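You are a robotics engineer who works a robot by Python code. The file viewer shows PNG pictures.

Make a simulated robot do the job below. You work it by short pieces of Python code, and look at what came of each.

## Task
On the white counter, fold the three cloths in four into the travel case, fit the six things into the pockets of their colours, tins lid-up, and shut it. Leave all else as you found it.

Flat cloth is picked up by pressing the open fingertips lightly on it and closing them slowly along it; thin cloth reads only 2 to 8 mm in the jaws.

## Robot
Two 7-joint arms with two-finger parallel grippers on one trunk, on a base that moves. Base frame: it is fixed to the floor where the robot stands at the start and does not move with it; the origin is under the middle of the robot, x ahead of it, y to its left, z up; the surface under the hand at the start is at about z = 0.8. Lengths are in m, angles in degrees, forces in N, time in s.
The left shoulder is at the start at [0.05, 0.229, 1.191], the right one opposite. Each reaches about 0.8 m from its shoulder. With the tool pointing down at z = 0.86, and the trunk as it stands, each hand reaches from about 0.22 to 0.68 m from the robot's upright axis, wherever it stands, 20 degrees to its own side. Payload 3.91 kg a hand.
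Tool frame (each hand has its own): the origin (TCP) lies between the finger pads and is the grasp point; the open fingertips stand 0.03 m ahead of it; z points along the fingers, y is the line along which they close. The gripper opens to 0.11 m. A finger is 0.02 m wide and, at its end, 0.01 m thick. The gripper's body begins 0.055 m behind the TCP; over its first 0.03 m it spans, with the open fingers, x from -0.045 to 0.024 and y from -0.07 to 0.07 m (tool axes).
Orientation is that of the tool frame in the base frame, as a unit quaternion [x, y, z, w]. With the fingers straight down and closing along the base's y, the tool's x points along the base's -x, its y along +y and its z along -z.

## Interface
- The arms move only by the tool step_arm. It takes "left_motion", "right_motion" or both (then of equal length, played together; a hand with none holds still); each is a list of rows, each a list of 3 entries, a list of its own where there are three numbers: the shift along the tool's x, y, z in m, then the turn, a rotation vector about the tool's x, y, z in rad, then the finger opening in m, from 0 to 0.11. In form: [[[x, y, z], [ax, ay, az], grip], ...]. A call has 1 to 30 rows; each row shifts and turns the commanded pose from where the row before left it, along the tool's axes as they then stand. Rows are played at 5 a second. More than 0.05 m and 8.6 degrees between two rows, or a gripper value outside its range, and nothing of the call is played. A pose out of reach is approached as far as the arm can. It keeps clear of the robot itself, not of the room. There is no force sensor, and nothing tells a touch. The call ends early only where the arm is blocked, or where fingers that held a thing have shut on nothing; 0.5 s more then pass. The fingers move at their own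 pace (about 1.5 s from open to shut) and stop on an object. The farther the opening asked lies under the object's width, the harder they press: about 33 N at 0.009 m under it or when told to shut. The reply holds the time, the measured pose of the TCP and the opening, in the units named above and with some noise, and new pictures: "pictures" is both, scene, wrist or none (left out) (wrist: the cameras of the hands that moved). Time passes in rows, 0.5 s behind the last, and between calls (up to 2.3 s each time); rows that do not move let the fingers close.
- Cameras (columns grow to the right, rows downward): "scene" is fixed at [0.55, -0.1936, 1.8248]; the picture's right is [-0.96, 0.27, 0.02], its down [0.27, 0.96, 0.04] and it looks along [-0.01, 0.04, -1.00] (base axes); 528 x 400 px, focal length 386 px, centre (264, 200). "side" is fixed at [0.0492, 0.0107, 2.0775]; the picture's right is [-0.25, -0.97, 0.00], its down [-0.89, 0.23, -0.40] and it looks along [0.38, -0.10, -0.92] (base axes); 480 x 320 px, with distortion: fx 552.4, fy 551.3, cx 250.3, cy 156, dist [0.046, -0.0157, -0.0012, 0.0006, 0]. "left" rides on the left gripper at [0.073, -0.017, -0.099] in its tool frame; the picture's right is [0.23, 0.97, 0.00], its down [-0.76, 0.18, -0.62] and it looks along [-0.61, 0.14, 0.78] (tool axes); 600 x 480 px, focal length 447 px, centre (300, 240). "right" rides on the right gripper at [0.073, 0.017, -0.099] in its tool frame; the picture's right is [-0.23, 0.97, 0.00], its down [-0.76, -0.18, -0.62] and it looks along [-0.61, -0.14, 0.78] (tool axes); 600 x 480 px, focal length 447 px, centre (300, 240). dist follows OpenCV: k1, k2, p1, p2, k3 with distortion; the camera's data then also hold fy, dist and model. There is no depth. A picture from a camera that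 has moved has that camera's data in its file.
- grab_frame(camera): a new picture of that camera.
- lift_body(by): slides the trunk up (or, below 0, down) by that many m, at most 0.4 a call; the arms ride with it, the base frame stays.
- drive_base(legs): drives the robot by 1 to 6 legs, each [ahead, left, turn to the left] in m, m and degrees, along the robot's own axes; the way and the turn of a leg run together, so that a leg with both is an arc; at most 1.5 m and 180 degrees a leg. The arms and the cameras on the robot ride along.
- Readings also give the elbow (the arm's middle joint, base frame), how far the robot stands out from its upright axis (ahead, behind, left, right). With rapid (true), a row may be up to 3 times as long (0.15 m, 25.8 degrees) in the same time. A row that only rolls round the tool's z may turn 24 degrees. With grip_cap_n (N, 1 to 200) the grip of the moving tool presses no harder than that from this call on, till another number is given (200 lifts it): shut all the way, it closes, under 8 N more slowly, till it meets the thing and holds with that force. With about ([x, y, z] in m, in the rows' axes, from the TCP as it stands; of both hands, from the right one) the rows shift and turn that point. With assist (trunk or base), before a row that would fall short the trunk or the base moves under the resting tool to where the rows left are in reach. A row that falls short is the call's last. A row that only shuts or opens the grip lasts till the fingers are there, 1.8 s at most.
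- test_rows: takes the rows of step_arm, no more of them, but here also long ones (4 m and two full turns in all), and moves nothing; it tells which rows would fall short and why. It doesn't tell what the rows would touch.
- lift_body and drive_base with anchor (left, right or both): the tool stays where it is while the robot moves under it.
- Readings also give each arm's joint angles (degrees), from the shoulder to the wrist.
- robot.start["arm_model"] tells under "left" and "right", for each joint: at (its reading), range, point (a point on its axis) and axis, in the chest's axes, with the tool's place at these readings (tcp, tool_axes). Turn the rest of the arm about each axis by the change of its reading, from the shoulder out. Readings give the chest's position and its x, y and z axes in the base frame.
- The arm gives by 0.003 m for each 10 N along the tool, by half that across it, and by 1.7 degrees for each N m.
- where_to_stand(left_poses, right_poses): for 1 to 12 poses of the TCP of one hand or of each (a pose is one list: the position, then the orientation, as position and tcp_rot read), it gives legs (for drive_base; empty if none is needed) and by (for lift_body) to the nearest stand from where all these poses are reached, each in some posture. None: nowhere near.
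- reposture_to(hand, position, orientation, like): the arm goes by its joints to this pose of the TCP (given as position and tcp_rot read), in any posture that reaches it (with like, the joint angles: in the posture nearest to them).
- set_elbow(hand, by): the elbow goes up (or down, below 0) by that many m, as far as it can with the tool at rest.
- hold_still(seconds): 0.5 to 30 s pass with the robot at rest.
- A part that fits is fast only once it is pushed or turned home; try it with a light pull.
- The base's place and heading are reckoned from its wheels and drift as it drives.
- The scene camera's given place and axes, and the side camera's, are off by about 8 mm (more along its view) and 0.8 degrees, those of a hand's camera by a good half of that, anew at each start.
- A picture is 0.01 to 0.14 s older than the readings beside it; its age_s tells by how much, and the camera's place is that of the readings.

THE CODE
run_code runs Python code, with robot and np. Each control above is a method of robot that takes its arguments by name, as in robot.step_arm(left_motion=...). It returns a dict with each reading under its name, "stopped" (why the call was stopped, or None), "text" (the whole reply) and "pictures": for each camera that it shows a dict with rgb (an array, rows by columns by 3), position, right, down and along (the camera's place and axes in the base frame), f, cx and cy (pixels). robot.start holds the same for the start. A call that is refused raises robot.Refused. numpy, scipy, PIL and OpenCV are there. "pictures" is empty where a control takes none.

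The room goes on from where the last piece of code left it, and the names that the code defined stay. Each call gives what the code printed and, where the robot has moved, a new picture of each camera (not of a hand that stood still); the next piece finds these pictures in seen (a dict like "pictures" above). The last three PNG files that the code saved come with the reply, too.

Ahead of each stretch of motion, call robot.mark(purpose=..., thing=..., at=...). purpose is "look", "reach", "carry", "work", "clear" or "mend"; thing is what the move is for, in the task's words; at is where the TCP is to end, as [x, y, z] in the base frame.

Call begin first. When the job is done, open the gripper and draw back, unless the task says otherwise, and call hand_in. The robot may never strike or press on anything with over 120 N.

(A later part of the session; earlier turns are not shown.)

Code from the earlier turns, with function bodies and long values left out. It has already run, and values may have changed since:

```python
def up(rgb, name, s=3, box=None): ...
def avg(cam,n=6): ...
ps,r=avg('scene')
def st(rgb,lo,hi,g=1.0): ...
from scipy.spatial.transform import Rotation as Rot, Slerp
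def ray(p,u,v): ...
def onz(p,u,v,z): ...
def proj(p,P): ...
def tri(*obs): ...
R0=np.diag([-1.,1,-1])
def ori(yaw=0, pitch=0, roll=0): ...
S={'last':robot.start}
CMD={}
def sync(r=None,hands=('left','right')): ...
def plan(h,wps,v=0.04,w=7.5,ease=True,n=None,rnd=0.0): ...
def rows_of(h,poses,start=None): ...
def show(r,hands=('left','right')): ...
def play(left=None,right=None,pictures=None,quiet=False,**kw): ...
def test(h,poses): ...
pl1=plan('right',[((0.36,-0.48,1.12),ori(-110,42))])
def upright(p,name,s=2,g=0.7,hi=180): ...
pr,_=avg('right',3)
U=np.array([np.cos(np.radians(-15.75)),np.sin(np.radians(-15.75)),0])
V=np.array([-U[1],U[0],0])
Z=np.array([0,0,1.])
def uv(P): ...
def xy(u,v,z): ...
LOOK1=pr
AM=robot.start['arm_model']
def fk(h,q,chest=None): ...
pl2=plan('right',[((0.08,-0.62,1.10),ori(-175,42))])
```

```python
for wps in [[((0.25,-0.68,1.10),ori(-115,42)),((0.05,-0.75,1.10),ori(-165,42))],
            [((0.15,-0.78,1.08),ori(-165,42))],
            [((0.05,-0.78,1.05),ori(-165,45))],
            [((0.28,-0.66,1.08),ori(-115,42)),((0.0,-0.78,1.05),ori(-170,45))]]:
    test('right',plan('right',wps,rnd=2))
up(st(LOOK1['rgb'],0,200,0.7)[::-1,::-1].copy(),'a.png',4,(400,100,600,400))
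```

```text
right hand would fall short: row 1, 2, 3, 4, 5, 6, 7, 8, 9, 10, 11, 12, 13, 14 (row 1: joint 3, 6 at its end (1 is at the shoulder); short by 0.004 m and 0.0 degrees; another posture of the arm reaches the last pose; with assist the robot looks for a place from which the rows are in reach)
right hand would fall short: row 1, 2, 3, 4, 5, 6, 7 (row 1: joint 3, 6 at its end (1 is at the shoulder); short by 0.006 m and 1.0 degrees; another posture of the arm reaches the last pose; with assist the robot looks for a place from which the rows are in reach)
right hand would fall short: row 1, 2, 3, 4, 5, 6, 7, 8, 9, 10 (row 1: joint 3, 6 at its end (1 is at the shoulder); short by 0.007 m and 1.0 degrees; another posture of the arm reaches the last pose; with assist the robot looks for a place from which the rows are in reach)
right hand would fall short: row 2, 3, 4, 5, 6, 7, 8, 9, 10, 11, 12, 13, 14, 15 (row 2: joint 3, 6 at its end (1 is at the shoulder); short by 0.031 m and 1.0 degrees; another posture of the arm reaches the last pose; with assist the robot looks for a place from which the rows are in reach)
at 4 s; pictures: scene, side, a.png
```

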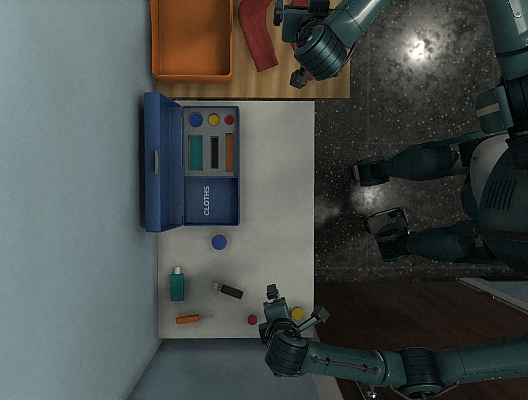

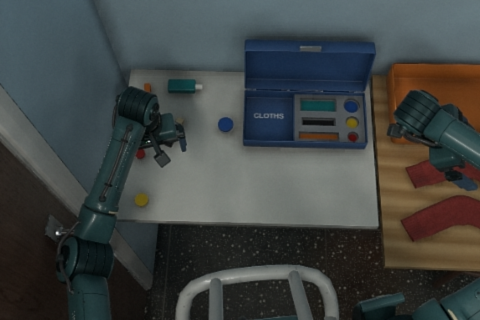

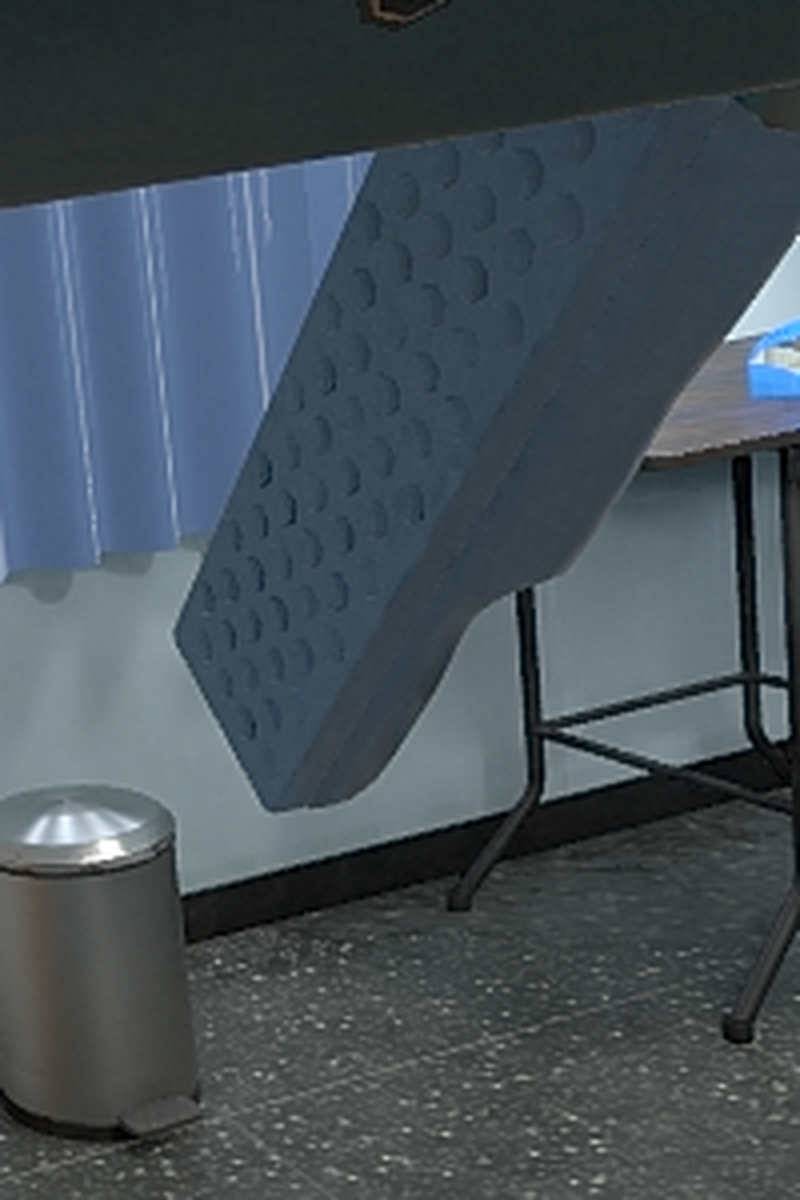

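```python
from scipy.optimize import least_squares
def ik(h,p,R,q0,wq=0.002,chest=None,margin=4,qref=None,elbow=None):
    rg=np.array(AM[h]['range']); lo=rg[:,0]+margin; hi=rg[:,1]-margin
    q0=np.clip(np.array(q0,float),lo+1e-3,hi-1e-3); qr=q0 if qref is None else np.array(qref,float)
    def f(q):
        P,Q,pts=fk(h,q,chest)
        e=[(P-p)*10,Rot.from_matrix(R.T@Q).as_rotvec()*2,np.radians(q-qr)*wq*10]
        if elbow is not None: e.append((pts[3]-elbow)*0.2)
        return np.concatenate(e)
    s=least_squares(f,q0,bounds=(lo,hi),x_scale=30.)
    P,Q,pts=fk(h,s.x,chest)
    return s.x,np.linalg.norm(P-p),np.degrees(Rot.from_matrix(R.T@Q).magnitude()),pts
qc=S['last']['right_joint angles']
for p,R in [((0.0,-0.75,1.08),ori(-165,45)),((-0.05,-0.72,1.08),ori(-170,45)),((-0.1,-0.70,1.08),ori(-175,45))]:
    for q0 in (qc,robot.start['right_joint angles']):
        q,e,a,pts=ik('right',np.array(p),R,q0); print(p,q.round(0),round(e,4),round(a,1),pts[3],pts[5])
```

```text
(0.0, -0.75, 1.08) [  75.  121.  -82.   80. -120.  111.  -62.] 0.0 0.0 [-0.0855 -0.5059  1.2294] [ 0.1297 -0.7153  1.2143]
(0.0, -0.75, 1.08) [  75.  121.  -82.   80. -120.  111.  -62.] 0.0 0.0 [-0.0852 -0.5058  1.2309] [ 0.1298 -0.7153  1.2144]
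(-0.05, -0.72, 1.08) [  75.  130.  -84.   87. -117.  111.  -58.] 0.0 0.0 [-0.1251 -0.4807  1.241 ] [ 0.0823 -0.6967  1.2143]
(-0.05, -0.72, 1.08) [  75.  130.  -84.   87. -117.  111.  -58.] 0.0 0.0 [-0.1251 -0.4807  1.241 ] [ 0.0823 -0.6968  1.2144]
(-0.1, -0.7, 1.08) [  76.  137.  -87.   90. -117.  111.  -57.] 0.0 0.0 [-0.1554 -0.4563  1.2424] [ 0.0338 -0.6883  1.2144]
(-0.1, -0.7, 1.08) [  76.  137.  -87.   90. -117.  111.  -57.] 0.0 0.0 [-0.1553 -0.4564  1.2425] [ 0.0338 -0.6884  1.2144]
at 4 s; pictures: none, as the robot has not moved
```

```python
def repo(h,p,R,like=None):
    kw={} if like is None else {'like':[float(x) for x in like]}
    r=robot.reposture_to(hand=h,position=[float(x) for x in p],orientation=[float(x) for x in Rot.from_matrix(R).as_quat()],**kw)
    S['last']=r; CMD[h]=[np.array(p,float),R,CMD[h][2]]; show(r,[h]); return r
robot.mark(purpose='look',thing='the three cloths',at=[0.0,-0.75,1.08])
r=repo('right',(0.0,-0.75,1.08),ori(-165,45),[75,121,-82,80,-120,111,-62])
pr,_=avg('right',3); LOOK2=pr; upright(pr,'a.png')
```

```text
right pos [-0.0001, -0.7503, 1.0802] err mm [-0.1 -0.3  0.2] deg [ 0.1 -0.1  0. ] grip 0.11 elbow [-0.0821, -0.5049, 1.246] q [69.1, 121.0, -80.8, 79.7, -115.9, 108.0, -60.1]
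t 7.4 stopped None chest [0.0, 0.0, 1.1917] base [-0.0039, 0.0003, -0.2]
at 7 s; pictures: scene, right, side, a.png
```

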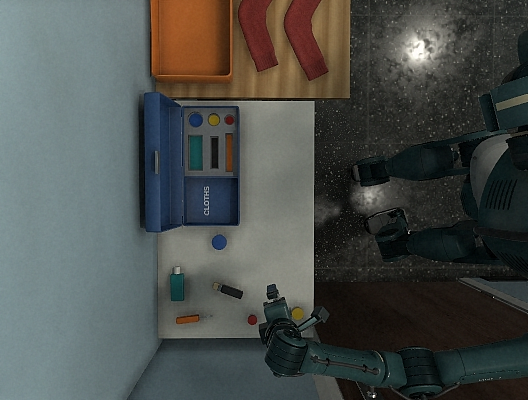

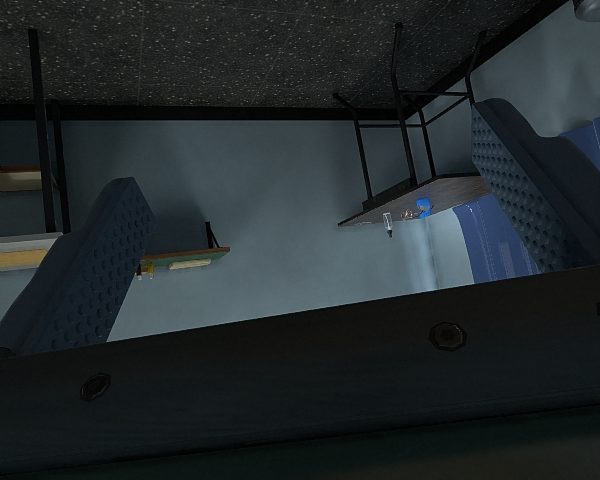

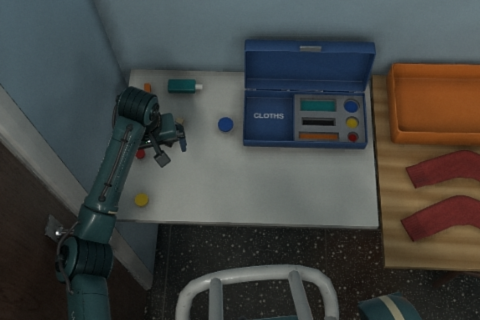

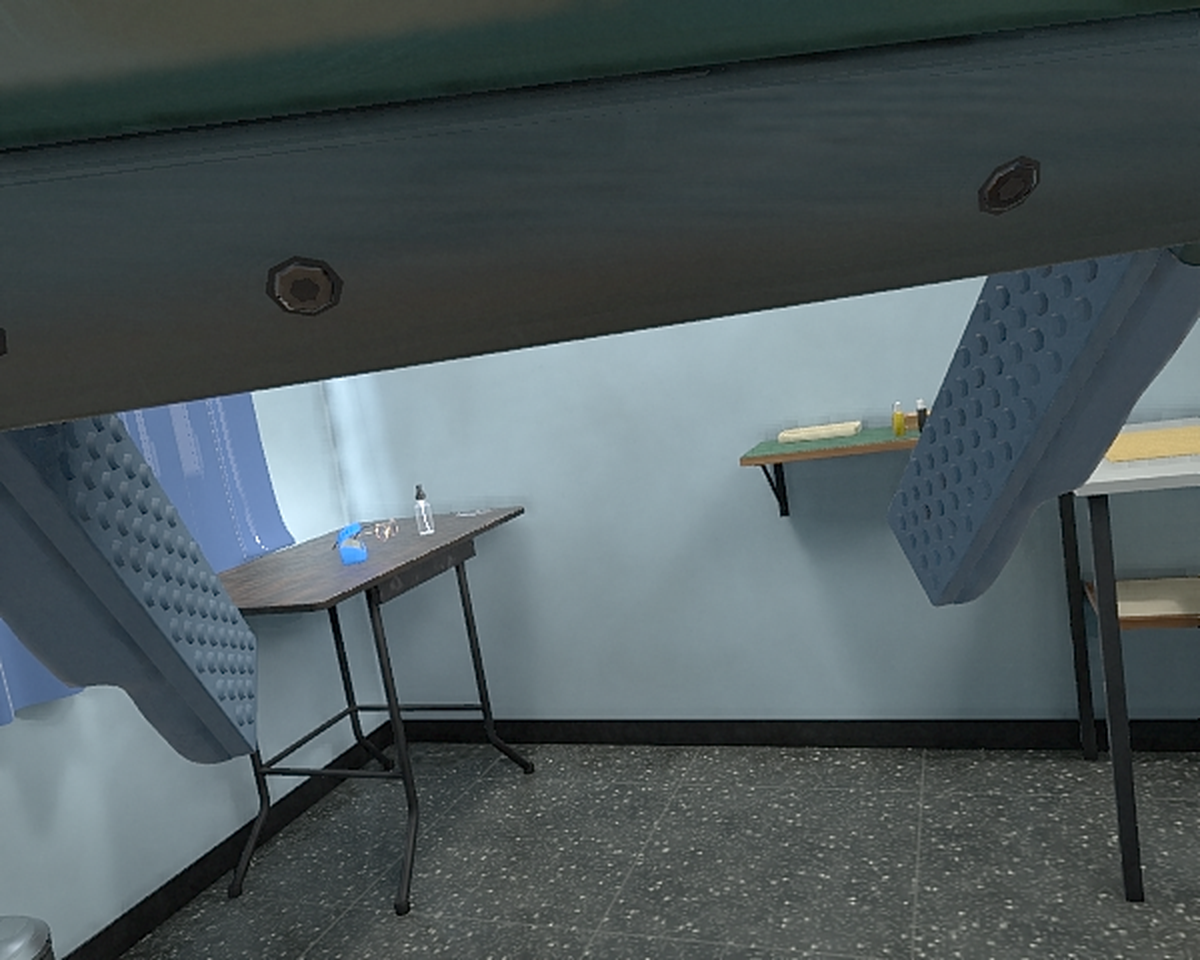

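```python
qc=S['last']['right_joint angles']
for p,R in [((-0.12,-0.66,1.14),ori(-200,40)),((-0.18,-0.62,1.16),ori(-205,38))]:
    q,e,a,pts=ik('right',np.array(p),R,qc); print(p,q.round(0),round(e,4),round(a,1),pts[3],pts[5])
    test('right',plan('right',[(p,R)]))
print(uv(onz(LOOK2,599.5-1133/2,479.5-900/2,0)),uv(onz(LOOK2,599.5-1090/2,479.5-758/2,0)))
```

```text
(-0.12, -0.66, 1.14) [ 55. 142. -82.  82. -87. 111. -43.] 0.0 0.0 [-0.1391 -0.4356  1.3261] [-0.0053 -0.7018  1.2856]
every row is in reach
(-0.18, -0.62, 1.16) [  -5.  143. -115.   86.  -20.   65.  -77.] 0.0001 0.0 [ 0.0636 -0.4301  1.4281] [-0.0741 -0.6697  1.3096]
every row is in reach
[-1.38   -0.4742  0.    ] [-1.9392 -0.4707  0.    ]
at 7 s; pictures: scene, side
```

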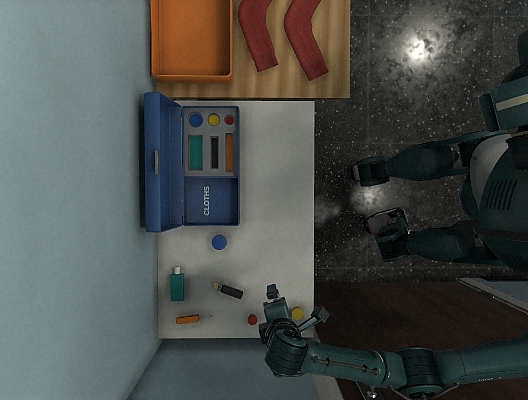

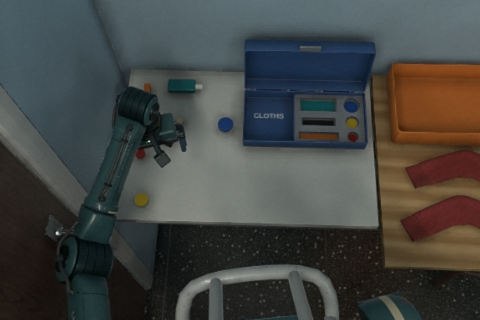

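```python
robot.mark(purpose='look',thing='the three cloths',at=[-0.12,-0.66,1.14])
r=play(right=plan('right',[((-0.12,-0.66,1.14),ori(-200,40))]))
pr,_=avg('right',3); LOOK3=pr; upright(pr,'a.png')
up(st(pr['rgb'],0,180,0.7)[::-1,::-1].copy(),'b.png',4,(130,170,470,330))
```

```text
right pos [-0.1199, -0.6595, 1.1402] err mm [0.1 0.5 0.2] deg [-0.2  0.2  0.1] grip 0.11 elbow [-0.112, -0.43, 1.3631] q [43.6, 143.3, -85.3, 82.7, -77.1, 101.4, -43.9]
t 9.2 stopped None chest [-0.0001, -0.0001, 1.1905] base [-0.0039, 0.0003, -0.2]
at 9 s; pictures: scene, right, side, a.png, b.png
```

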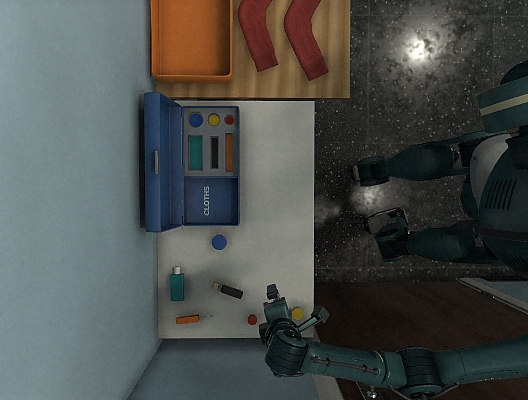

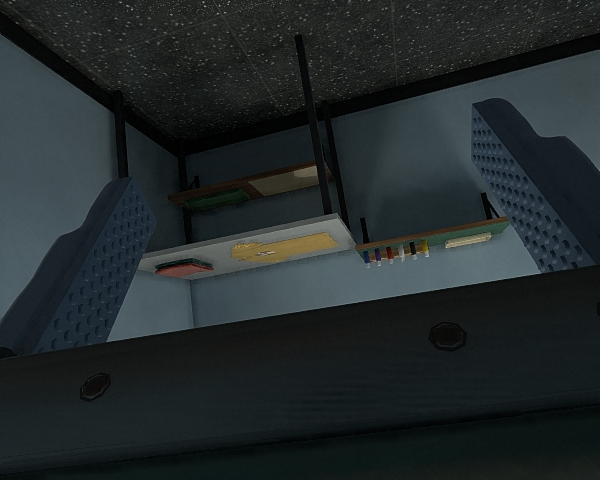

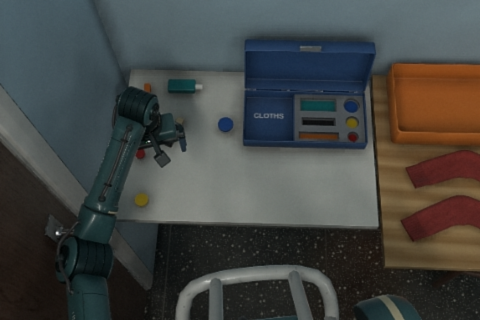

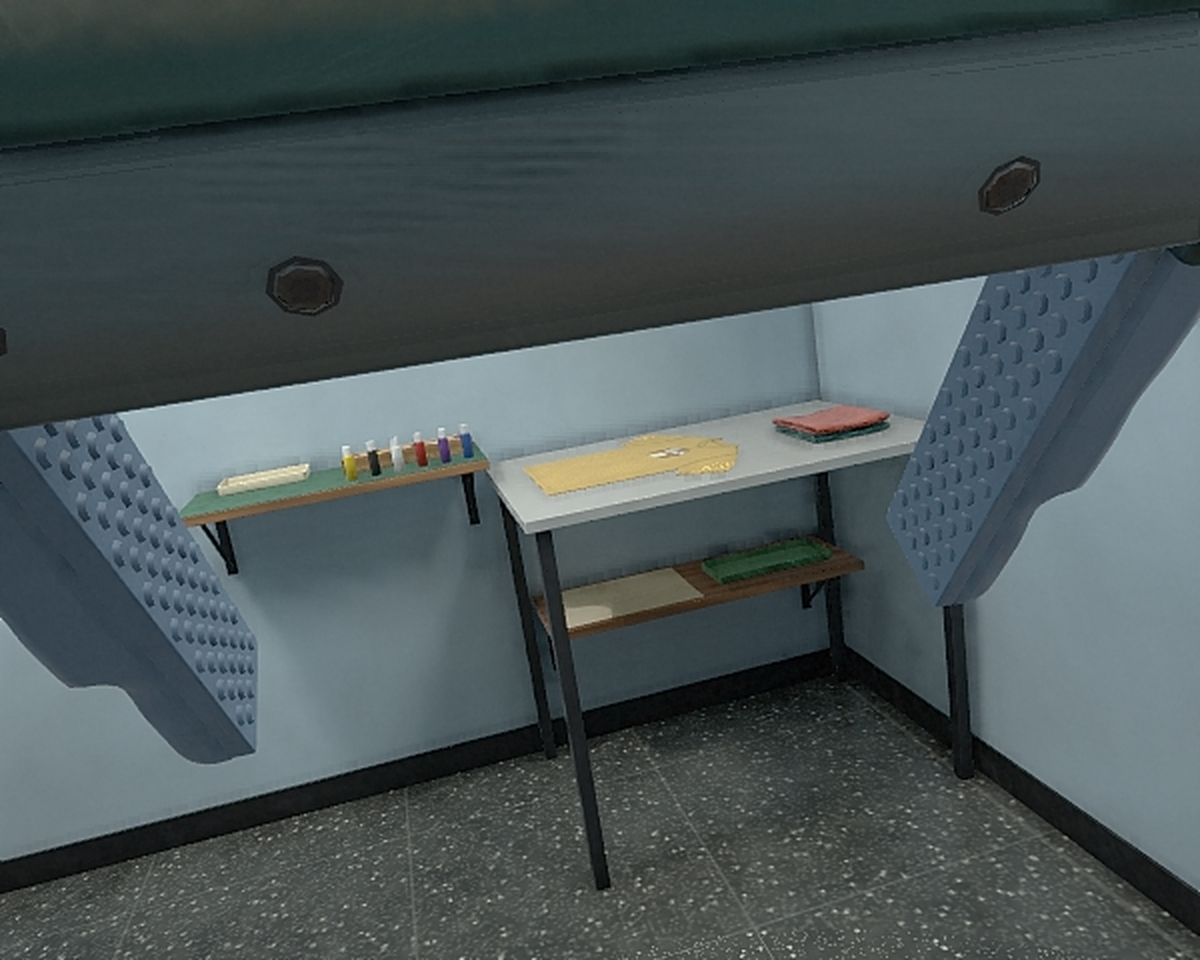

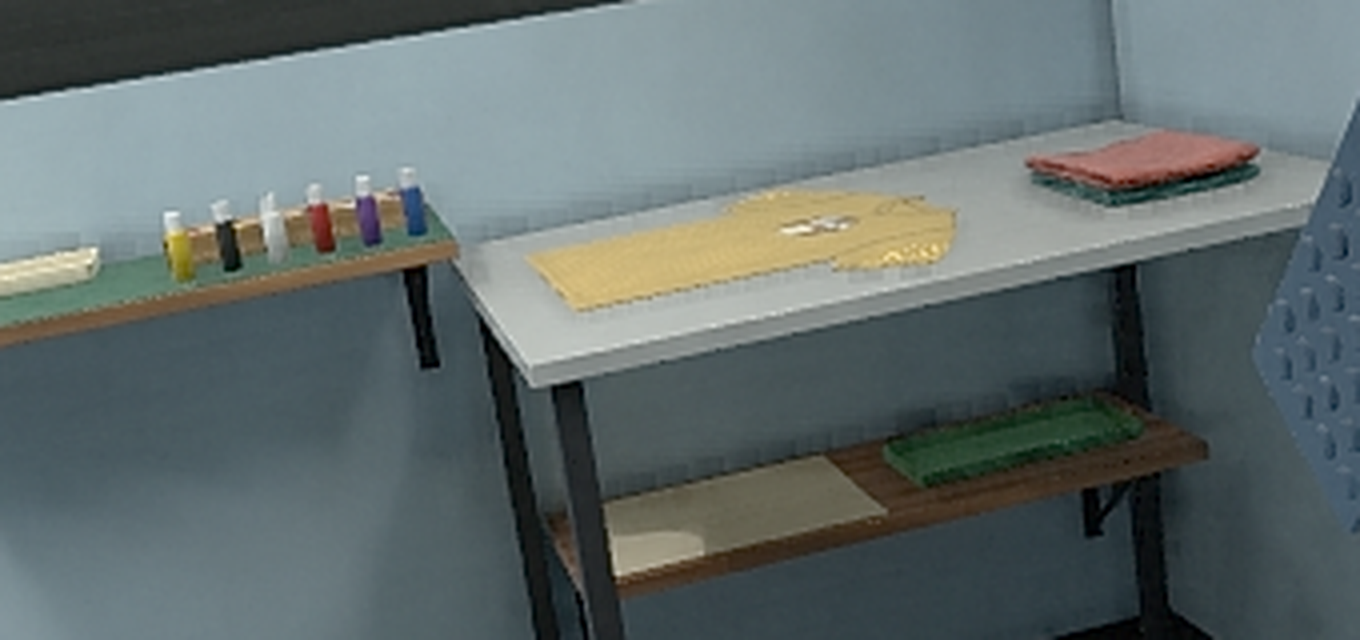

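```python
qc=S['last']['right_joint angles']
for p,R in [(xy(0.20,-0.40,0.72),ori(30,45)),(xy(0.20,-0.38,0.72),ori(25,45))]:
  for q0 in (qc,robot.start['right_joint angles'],[0,30,0,90,-90,30,-90]):
    q,e,a,pts=ik('right',np.array(p),R,q0); print(p,q.round(0),round(e,4),round(a,1),uv(pts[3]),uv(pts[5]))
# joint-space path check
q,e,a,pts=ik('right',xy(0.20,-0.40,0.72),ori(30,45),robot.start['right_joint angles'])
for t in np.linspace(0,1,11):
    P,Q,pp=fk('right',np.array(qc)*(1-t)+q*t); print(uv(P),uv(pp[3]),uv(pp[5]))
```

```text
[ 0.0839 -0.4393  0.72  ] [   4.   85. -109.   95.   73.   55.  -19.] 0.0 0.0 [ 0.1905 -0.5033  1.1429] [ 0.1063 -0.4963  0.8544]
[ 0.0839 -0.4393  0.72  ] [  50.   94. -143.   96. -136.  -40. -168.] 0.0292 13.6 [ 0.1755 -0.5106  1.1859] [ 0.1628 -0.5186  0.8856]
[ 0.0839 -0.4393  0.72  ] [ -62.   71.  -23.   83. -148.  -45. -168.] 0.0238 7.9 [ 0.1076 -0.5105  1.1245] [ 0.1264 -0.5224  0.8246]
[ 0.0893 -0.42    0.72  ] [   4.   84. -109.   99.   81.   55.  -25.] 0.0 0.0 [ 0.1904 -0.5025  1.1384] [ 0.0982 -0.4678  0.8543]
[ 0.0893 -0.42    0.72  ] [  51.   95. -143.  100. -133.  -37. -168.] 0.0335 15.6 [ 0.1718 -0.5114  1.1887] [ 0.1614 -0.5004  0.8883]
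[ 0.0893 -0.42    0.72  ] [ -62.   68.  -21.   86. -147.  -41. -168.] 0.0296 9.4 [ 0.0915 -0.508   1.1162] [ 0.1209 -0.4984  0.8171]
[ 0.0636 -0.6674  1.1401] [ 0.009  -0.4446  1.363 ] [ 0.185 -0.676  1.286]
[ 0.0772 -0.702   1.0824] [ 0.0231 -0.4609  1.3468] [ 0.1949 -0.678   1.2296]
[ 0.0971 -0.7276  1.0263] [ 0.038  -0.4751  1.3298] [ 0.2024 -0.6735  1.1749]
[ 0.1237 -0.7409  0.971 ] [ 0.0537 -0.4871  1.3122] [ 0.2072 -0.6634  1.123 ]
[ 0.1551 -0.7385  0.9164] [ 0.07   -0.497   1.2942] [ 0.2091 -0.6485  1.0748]
[ 0.1875 -0.7182  0.8637] [ 0.0869 -0.5048  1.2759] [ 0.2079 -0.6298  1.0307]
[ 0.2164 -0.6793  0.8155] [ 0.1042 -0.5103  1.2575] [ 0.2038 -0.6086  0.9914]
[ 0.2368 -0.6235  0.7752] [ 0.1218 -0.5136  1.2392] [ 0.1969 -0.5858  0.9571]
[ 0.2448 -0.5552  0.7471] [ 0.1397 -0.5147  1.221 ] [ 0.1874 -0.5625  0.928 ]
[ 0.2385 -0.4812  0.7347] [ 0.1576 -0.5137  1.2033] [ 0.1759 -0.5398  0.9043]
[ 0.2187 -0.4095  0.7404] [ 0.1755 -0.5106  1.1859] [ 0.1628 -0.5186  0.8856]
at 9 s; pictures: none, as the robot has not moved
```

```python
q1,e,a,pts=ik('right',xy(0.19,-0.40,0.72),ori(28,45),qc); print(q1.round(0),e,a)
HP=np.array([[0,.06,.03],[0,-.06,.03],[0.09,0.017,-0.1],[-.045,.07,-.06],[-.045,-.07,-.06],[.024,.07,-.06],[.024,-.07,-.06]])
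for t in np.linspace(0,1,11):
    P,Q,pp=fk('right',np.array(qc)*(1-t)+q1*t); H=np.array([uv(P+Q@x) for x in HP]); print(uv(P),'umax',H[:,0].max().round(3),'zmin',H[:,2].min().round(3),uv(pp[3]),uv(pp[5]))
```

```text
[   2.   84. -110.   95.   76.   57.  -21.] 3.0214366849342325e-05 0.021803507888644633
[ 0.0636 -0.6674  1.1401] umax 0.195 zmin 1.117 [ 0.009  -0.4446  1.363 ] [ 0.185 -0.676  1.286]
[ 0.1134 -0.6327  1.0847] umax 0.241 zmin 1.05 [ 0.0406 -0.46    1.3567] [ 0.2173 -0.6728  1.2387]
[ 0.155  -0.5887  1.0362] umax 0.275 zmin 0.991 [ 0.0711 -0.4732  1.3457] [ 0.2404 -0.6652  1.1878]
[ 0.1897 -0.5418  0.9953] umax 0.299 zmin 0.943 [ 0.0995 -0.4842  1.3302] [ 0.2536 -0.6534  1.1351]
[ 0.2187 -0.4976  0.9602] umax 0.31 zmin 0.904 [ 0.1252 -0.4931  1.3106] [ 0.2567 -0.6381  1.0823]
[ 0.2424 -0.4604  0.9276] umax 0.308 zmin 0.872 [ 0.1474 -0.4998  1.2873] [ 0.2499 -0.6195  1.0312]
[ 0.2595 -0.4327  0.8937] umax 0.319 zmin 0.842 [ 0.1655 -0.5044  1.261 ] [ 0.2336 -0.5981  0.9835]
[ 0.2668 -0.4148  0.8555] umax 0.327 zmin 0.81 [ 0.179  -0.507   1.2322] [ 0.2085 -0.5744  0.9407]
[ 0.2601 -0.4055  0.8121] umax 0.327 zmin 0.775 [ 0.1875 -0.5076  1.2018] [ 0.1758 -0.5487  0.9042]
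[ 0.2354 -0.4017  0.7654] umax 0.301 zmin 0.737 [ 0.1908 -0.5063  1.1705] [ 0.1368 -0.5215  0.8751]
[ 0.19 -0.4   0.72] umax 0.247 zmin 0.699 [ 0.1888 -0.5031  1.1392] [ 0.0929 -0.493   0.8544]
at 9 s; pictures: none, as the robot has not moved
```

```python
pL=xy(0.10,-0.42,0.73); RL=ori(22,45)
q1,e,a,pts=ik('right',pL,RL,qc); print(q1.round(0),e,a)
for t in np.linspace(0,1,11):
    P,Q,pp=fk('right',np.array(qc)*(1-t)+q1*t); H=np.array([uv(P+Q@x) for x in HP]); print(uv(P),'umax',H[:,0].max().round(3),'zmin',H[:,2].min().round(3),uv(pp[3]),uv(pp[5]))
```

```text
[  84.  143. -143.  103.  -44.   41.   71.] 0.0778519696385204 15.880968540073948
[ 0.0636 -0.6674  1.1401] umax 0.195 zmin 1.117 [ 0.009  -0.4446  1.363 ] [ 0.185 -0.676  1.286]
[ 0.0583 -0.6604  1.0947] umax 0.181 zmin 1.067 [-0.0036 -0.4484  1.3495] [ 0.1643 -0.6778  1.2514]
[ 0.0567 -0.6488  1.05  ] umax 0.166 zmin 1.019 [-0.0153 -0.4517  1.335 ] [ 0.1456 -0.676   1.2157]
[ 0.0585 -0.6329  1.0068] umax 0.149 zmin 0.975 [-0.0259 -0.4545  1.3197] [ 0.1291 -0.6705  1.1792]
[ 0.0637 -0.6133  0.966 ] umax 0.148 zmin 0.935 [-0.0355 -0.4569  1.3037] [ 0.1149 -0.6614  1.1425]
[ 0.0718 -0.5905  0.9281] umax 0.154 zmin 0.899 [-0.0439 -0.4588  1.2871] [ 0.1032 -0.6487  1.1062]
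[ 0.0825 -0.5651  0.8935] umax 0.159 zmin 0.864 [-0.0512 -0.4602  1.2699] [ 0.094  -0.6325  1.0708]
[ 0.0952 -0.5377  0.8625] umax 0.164 zmin 0.833 [-0.0573 -0.4612  1.2523] [ 0.0872 -0.6131  1.0368]
[ 0.1092 -0.5089  0.8352] umax 0.179 zmin 0.808 [-0.0622 -0.4616  1.2344] [ 0.0826 -0.5906  1.0046]
[ 0.1241 -0.479   0.8114] umax 0.191 zmin 0.783 [-0.0658 -0.4616  1.2163] [ 0.0802 -0.5655  0.9748]
[ 0.1391 -0.4485  0.791 ] umax 0.198 zmin 0.758 [-0.0682 -0.4612  1.198 ] [ 0.0798 -0.5379  0.9478]
at 9 s; pictures: none, as the robot has not moved
```

```python
q1,e,a,pts=ik('right',pL,RL,[0,84,-110,95,76,57,-21]); print(q1.round(0),e,a)
for t in np.linspace(0,1,11):
    P,Q,pp=fk('right',np.array(qc)*(1-t)+q1*t); H=np.array([uv(P+Q@x) for x in HP]); print(uv(P),'umax',H[:,0].max().round(3),'zmin',H[:,2].min().round(3),uv(pp[3]),uv(pp[5]))
```

```text
[ -11.   78. -113.   91.   82.   75.  -25.] 7.1211843140305645e-06 0.003644129876069325
[ 0.0636 -0.6674  1.1401] umax 0.195 zmin 1.117 [ 0.009  -0.4446  1.363 ] [ 0.185 -0.676  1.286]
[ 0.1095 -0.6285  1.0866] umax 0.238 zmin 1.051 [ 0.0463 -0.4609  1.3576] [ 0.2194 -0.674   1.2349]
[ 0.1446 -0.5815  1.0397] umax 0.267 zmin 0.994 [ 0.0817 -0.4746  1.3457] [ 0.2413 -0.6673  1.1789]
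[ 0.1716 -0.5328  0.9998] umax 0.282 zmin 0.948 [ 0.1139 -0.4857  1.3276] [ 0.2499 -0.6565  1.1209]
[ 0.1926 -0.4882  0.9652] umax 0.284 zmin 0.912 [ 0.1415 -0.4945  1.3039] [ 0.2451 -0.6422  1.0634]
[ 0.2083 -0.4519  0.9322] umax 0.28 zmin 0.882 [ 0.1635 -0.5009  1.2757] [ 0.2271 -0.6246  1.0092]
[ 0.2172 -0.4265  0.897 ] umax 0.282 zmin 0.853 [ 0.179  -0.5051  1.2441] [ 0.197  -0.6044  0.9608]
[ 0.2154 -0.4125  0.8573] umax 0.278 zmin 0.808 [ 0.1875 -0.5072  1.2102] [ 0.1564 -0.5817  0.9205]
[ 0.198  -0.4086  0.8134] umax 0.265 zmin 0.771 [ 0.1885 -0.5072  1.1755] [ 0.1074 -0.557   0.8902]
[ 0.1604 -0.4123  0.7688] umax 0.224 zmin 0.746 [ 0.1821 -0.5051  1.1413] [ 0.0523 -0.5304  0.8712]
[ 0.1  -0.42  0.73] umax 0.154 zmin 0.709 [ 0.1686 -0.501   1.109 ] [-0.0063 -0.5022  0.8644]
at 9 s; pictures: none, as the robot has not moved
```

```python
robot.mark(purpose='look',thing='the three cloths',at=pL.tolist())
r=repo('right',pL,RL,q1)
pr,_=avg('right',3); LOOK4=pr; upright(pr,'a.png',g=0.6,hi=160)
```

```text
right pos [-0.0179, -0.4315, 0.7295] err mm [-0.1 -0.1 -0.5] deg [0.1 0.1 0.1] grip 0.11 elbow [0.0261, -0.5281, 1.1089] q [-11.2, 77.6, -113.0, 91.3, 82.4, 74.9, -25.3]
t 13.3 stopped None chest [0.0, -0.0001, 1.1907] base [-0.0039, 0.0003, -0.2]
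at 13 s; pictures: scene, right, side, a.png
```

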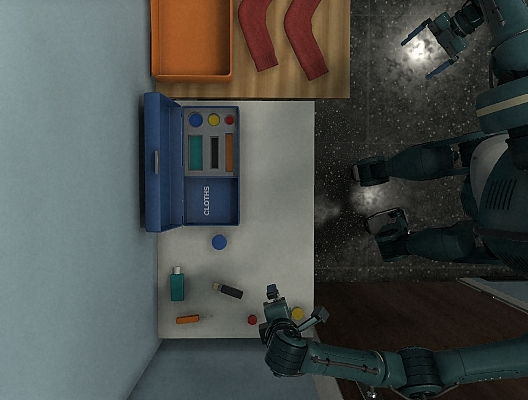

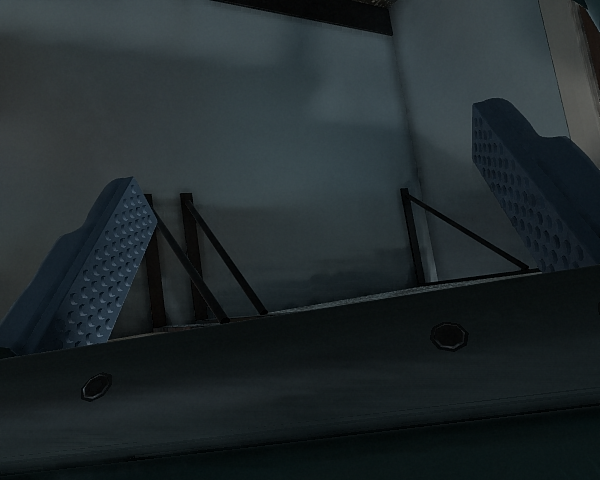

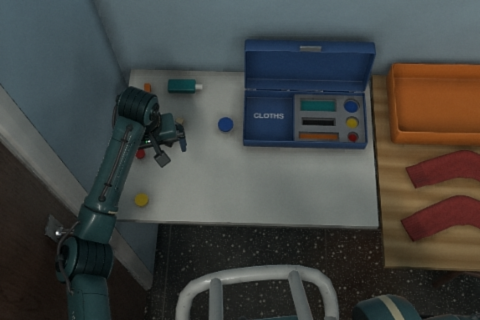

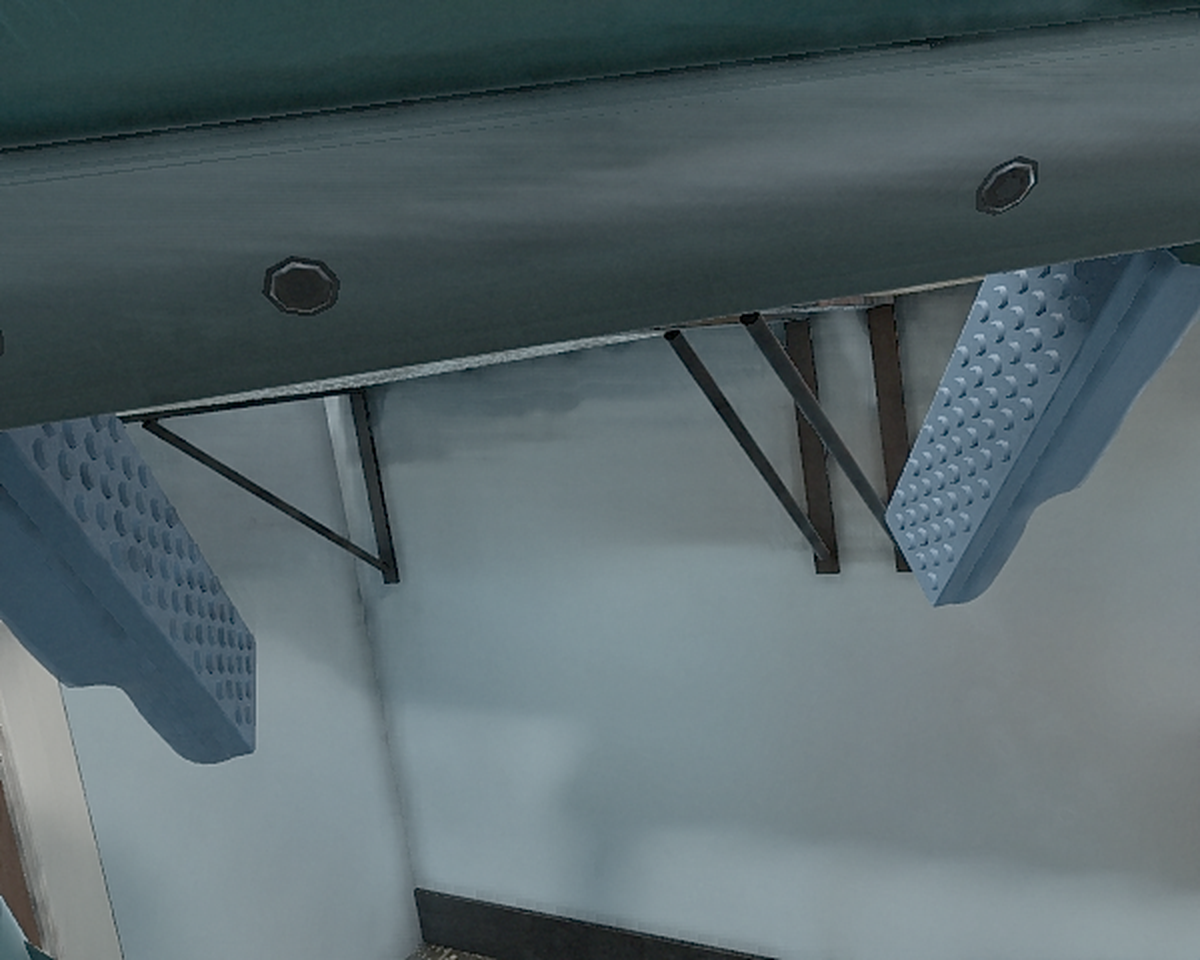

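```python
from scipy.ndimage import gaussian_filter
ps,_=avg('scene',25); pd,_=avg('side',25)
def hp(rgb,s=6,k=12):
    g=rgb.mean(2); return np.clip(128+k*(g-gaussian_filter(g,s)),0,255).astype(np.uint8)
up(hp(ps['rgb']),'a.png',4,(140,80,340,360))
up(hp(pd['rgb']),'b.png',4,(100,50,400,250))
up(st(LOOK3['rgb'],0,180,0.7)[::-1,::-1].copy(),'c.png',10,(370,185,470,240))
for a in [(775,420),(888,410),(822,435),(525,470),(740,452)]: print(uv(onz(LOOK3,599.5-a[0]/2,479.5-a[1]/2,0.81)))
```

```text
[-1.6838  0.1473  0.81  ]
[-1.5454  0.3504  0.81  ]
[-1.4317  0.1309  0.81  ]
[-1.6754 -0.4377  0.81  ]
[-1.4288 -0.048   0.81  ]
at 13 s; pictures: a.png, b.png, c.png
```

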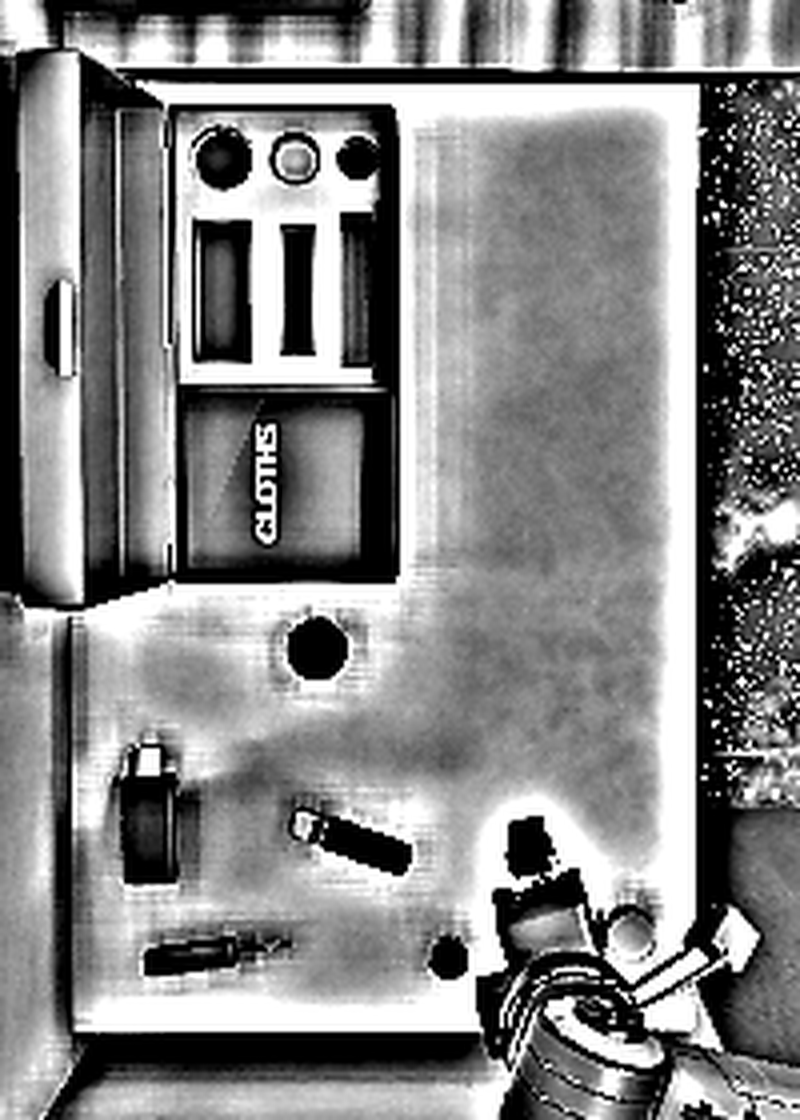

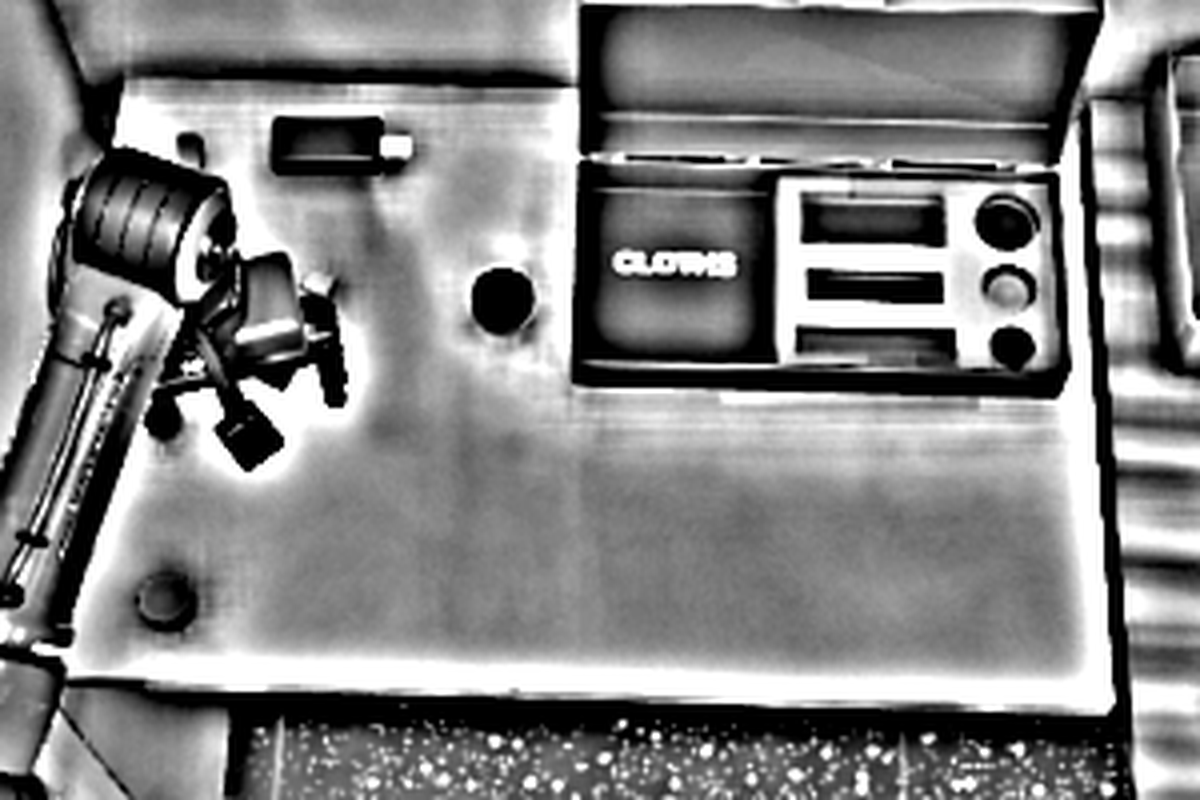

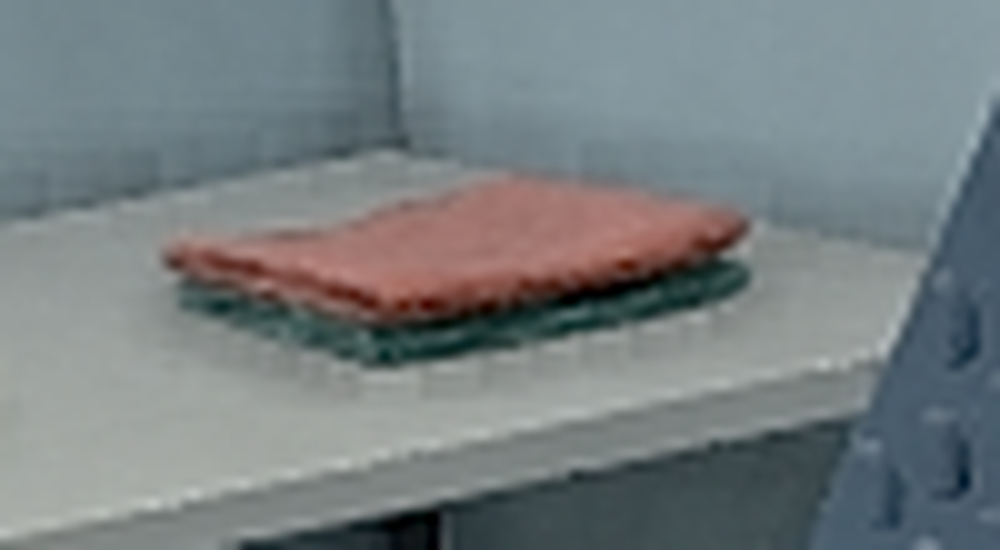

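```python
YC=-15.75
pl1=plan('right',[(xy(0.17,-0.39,0.80),ori(18,8))])
test('right',pl1)
robot.mark(purpose='look',thing='the three cloths',at=xy(0.17,-0.39,0.80).tolist())
r=play(right=pl1)
pr,_=avg('right',3); LOOK5=pr; upright(pr,'a.png',g=0.6,hi=160)
```

```text
every row is in reach
right pos [0.0583, -0.4212, 0.8006] err mm [0.5 0.3 0.6] deg [-0.2  0.1 -0.2] grip 0.11 elbow [0.063, -0.5289, 1.271] q [-8.6, 108.9, -86.9, 131.9, 146.3, 24.3, -76.3]
t 15.2 stopped None chest [-0.0002, -0.0002, 1.1907] base [-0.0039, 0.0003, -0.2]
at 15 s; pictures: scene, right, side, a.png
```

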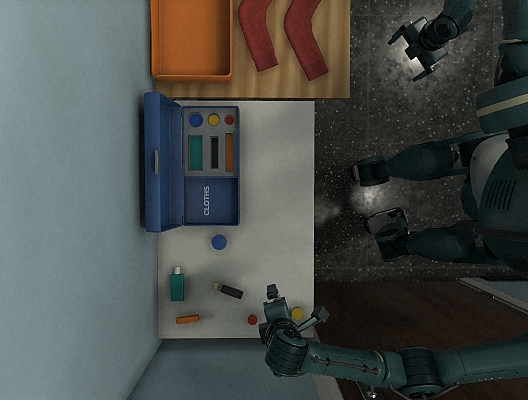

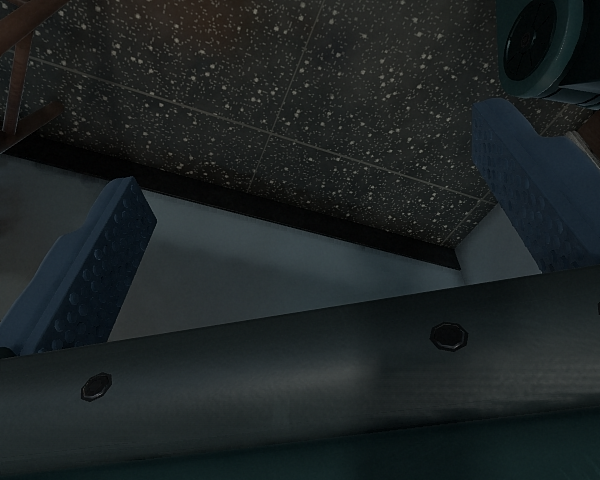

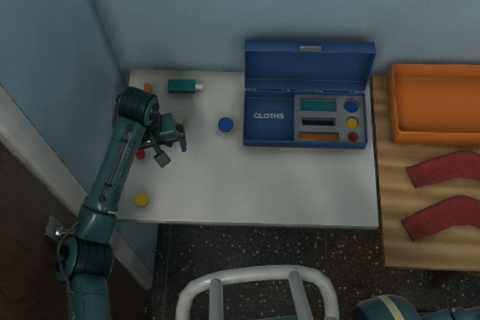

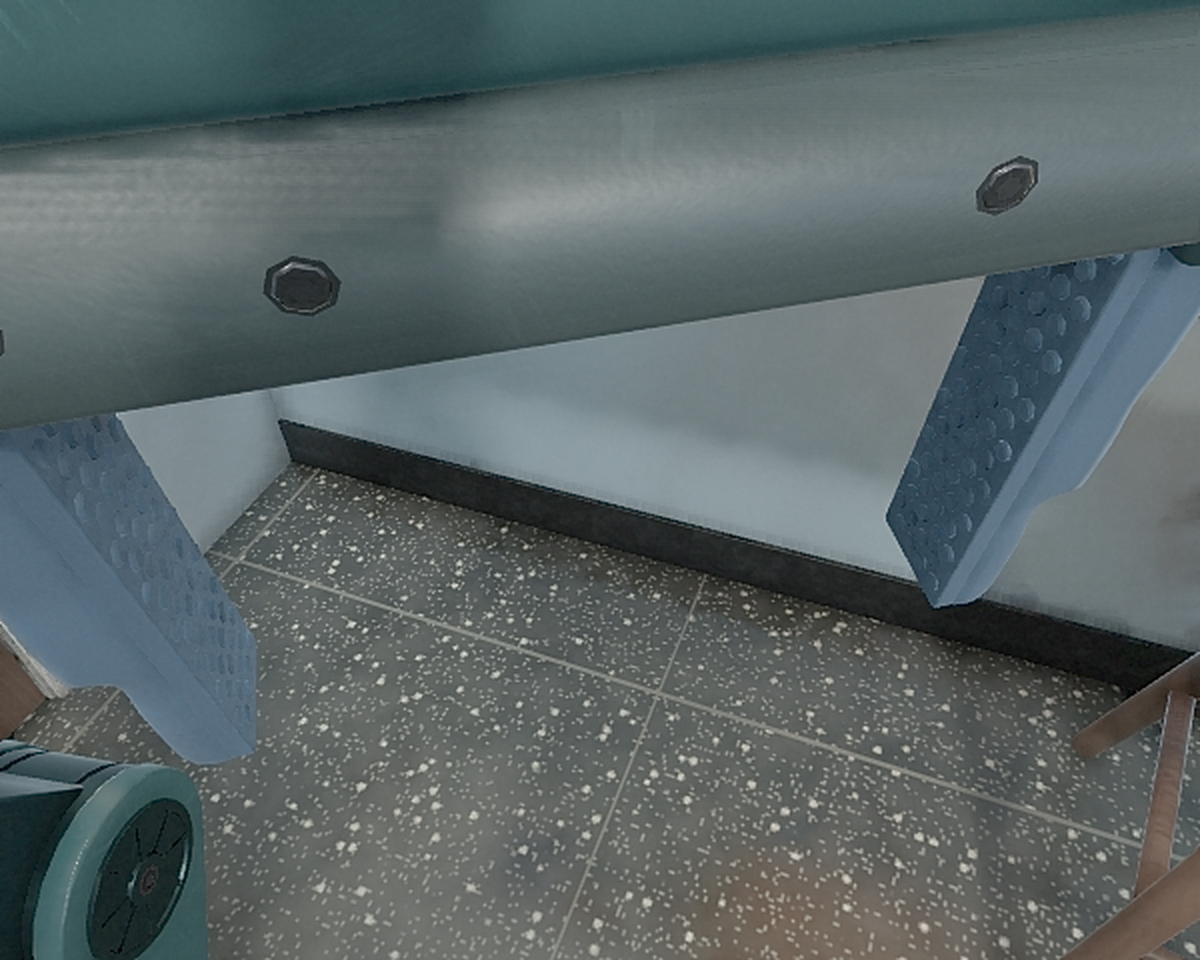

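```python
qc=S['last']['right_joint angles']
pT=xy(0.50,-0.13,0.93); RT=ori(YC)
test('right',plan('right',[(xy(0.27,-0.34,0.92),ori(8,2)),(pT,RT)],rnd=1.5))
for q0 in ([74,38,-75,102,79,-98,62],[60,60,-75,102,110,-80,20]):
    q1,e,a,pts=ik('right',pT,RT,q0); print(q1.round(0),e,a)
    for t in np.linspace(0,1,11):
        P,Q,pp=fk('right',np.array(qc)*(1-t)+q1*t); H=np.array([uv(P+Q@x) for x in HP]); print(uv(P),'umax',H[:,0].max().round(3),'zmin',H[:,2].min().round(3),uv(pp[3]),uv(pp[5]))
```

```text
right hand would fall short: row 5, 7, 8, 9, 10, 11, 12, 13, 14 (row 5: joint 4 at its end (1 is at the shoulder); short by 0.035 m and 3.0 degrees; another posture of the arm reaches the last pose; with assist the robot looks for a place from which the rows are in reach)
[ 68.  55. -75. 105.  77. -90.  64.] 5.265453921823935e-06 0.0021698837106210018
[ 0.1702 -0.3899  0.8005] umax 0.239 zmin 0.771 [ 0.2043 -0.492   1.2711] [ 0.1487 -0.4049  0.9887]
[ 0.1996 -0.3292  0.786 ] umax 0.266 zmin 0.744 [ 0.1956 -0.5011  1.2436] [ 0.1784 -0.3892  0.965 ]
[ 0.2258 -0.2749  0.7829] umax 0.293 zmin 0.732 [ 0.1934 -0.5054  1.2147] [ 0.2133 -0.3696  0.9471]
[ 0.2489 -0.2298  0.7866] umax 0.319 zmin 0.729 [ 0.1979 -0.505   1.1861] [ 0.2524 -0.3463  0.9366]
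[ 0.2713 -0.195   0.7933] umax 0.346 zmin 0.732 [ 0.2089 -0.5     1.1598] [ 0.2943 -0.3199  0.9347]
[ 0.2961 -0.1699  0.8014] umax 0.374 zmin 0.739 [ 0.2255 -0.4905  1.1373] [ 0.3371 -0.2908  0.9421]
[ 0.3263 -0.1531  0.8113] umax 0.406 zmin 0.75 [ 0.2469 -0.4769  1.12  ] [ 0.3791 -0.2598  0.9594]
[ 0.3634 -0.1425  0.8256] umax 0.443 zmin 0.769 [ 0.2717 -0.4597  1.1093] [ 0.4182 -0.2276  0.9865]
[ 0.407  -0.1361  0.848 ] umax 0.482 zmin 0.798 [ 0.2984 -0.4392  1.1059] [ 0.4526 -0.1947  1.0229]
[ 0.4542 -0.1323  0.882 ] umax 0.518 zmin 0.842 [ 0.3254 -0.4162  1.1103] [ 0.4804 -0.162   1.0679]
[ 0.5  -0.13  0.93] umax 0.545 zmin 0.9 [ 0.3509 -0.3912  1.1225] [ 0.5  -0.13  1.12]
[ 70.  55. -78. 105.  78. -89.  64.] 1.1964625783318284e-05 0.00797458254278273
[ 0.1702 -0.3899  0.8005] umax 0.239 zmin 0.771 [ 0.2043 -0.492   1.2711] [ 0.1487 -0.4049  0.9887]
[ 0.1995 -0.3301  0.7859] umax 0.266 zmin 0.744 [ 0.1952 -0.5011  1.2438] [ 0.1779 -0.3895  0.9651]
[ 0.2257 -0.2762  0.7826] umax 0.292 zmin 0.731 [ 0.1929 -0.5055  1.215 ] [ 0.2125 -0.3702  0.9472]
[ 0.2491 -0.2312  0.7861] umax 0.319 zmin 0.728 [ 0.1975 -0.5052  1.1866] [ 0.2514 -0.3472  0.9365]
[ 0.2716 -0.196   0.7928] umax 0.345 zmin 0.732 [ 0.2087 -0.5001  1.1606] [ 0.2931 -0.3209  0.9344]
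[ 0.2963 -0.1705  0.801 ] umax 0.373 zmin 0.739 [ 0.2258 -0.4907  1.1385] [ 0.3361 -0.292   0.9416]
[ 0.3262 -0.1533  0.811 ] umax 0.405 zmin 0.75 [ 0.2477 -0.4771  1.122 ] [ 0.3782 -0.261   0.9587]
[ 0.3631 -0.1424  0.8254] umax 0.442 zmin 0.768 [ 0.273  -0.4598  1.1123] [ 0.4176 -0.2286  0.9857]
[ 0.4064 -0.1359  0.8478] umax 0.481 zmin 0.798 [ 0.3    -0.4394  1.1102] [ 0.4523 -0.1956  1.0223]
[ 0.4537 -0.1322  0.8818] umax 0.518 zmin 0.842 [ 0.3271 -0.4166  1.1162] [ 0.4803 -0.1625  1.0675]
[ 0.5  -0.13  0.93] umax 0.545 zmin 0.9 [ 0.3525 -0.3919  1.1303] [ 0.5  -0.13  1.12]
at 15 s; pictures: scene, side
```

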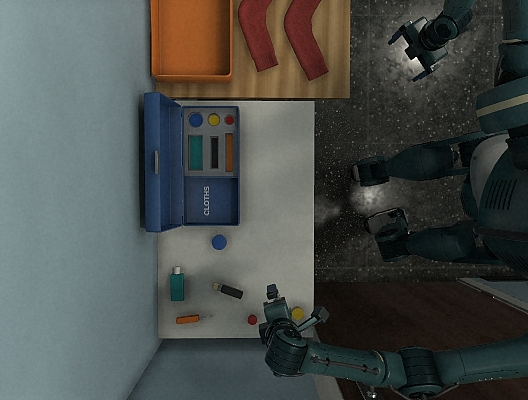

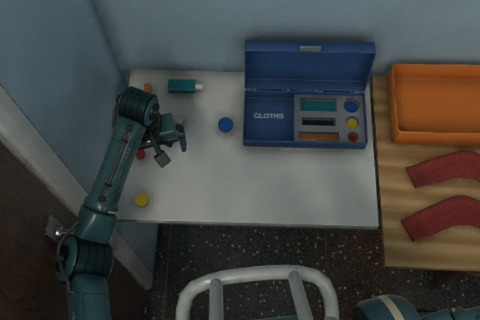

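```python
for wps in [[(xy(0.26,-0.48,0.89),ori(8,4)),(xy(0.42,-0.38,0.93),ori(-5)),(pT,RT)],
            [(xy(0.27,-0.44,0.87),ori(8,0)),(xy(0.42,-0.30,0.91),ori(-5)),(pT,RT)],
            [(xy(0.28,-0.40,0.88),ori(8,-8)),(xy(0.42,-0.28,0.92),ori(-5,-4)),(pT,RT)]]:
    test('right',plan('right',wps,rnd=1.0))
```

```text
every row is in reach
every row is in reach
every row is in reach
at 15 s; pictures: scene, side
```

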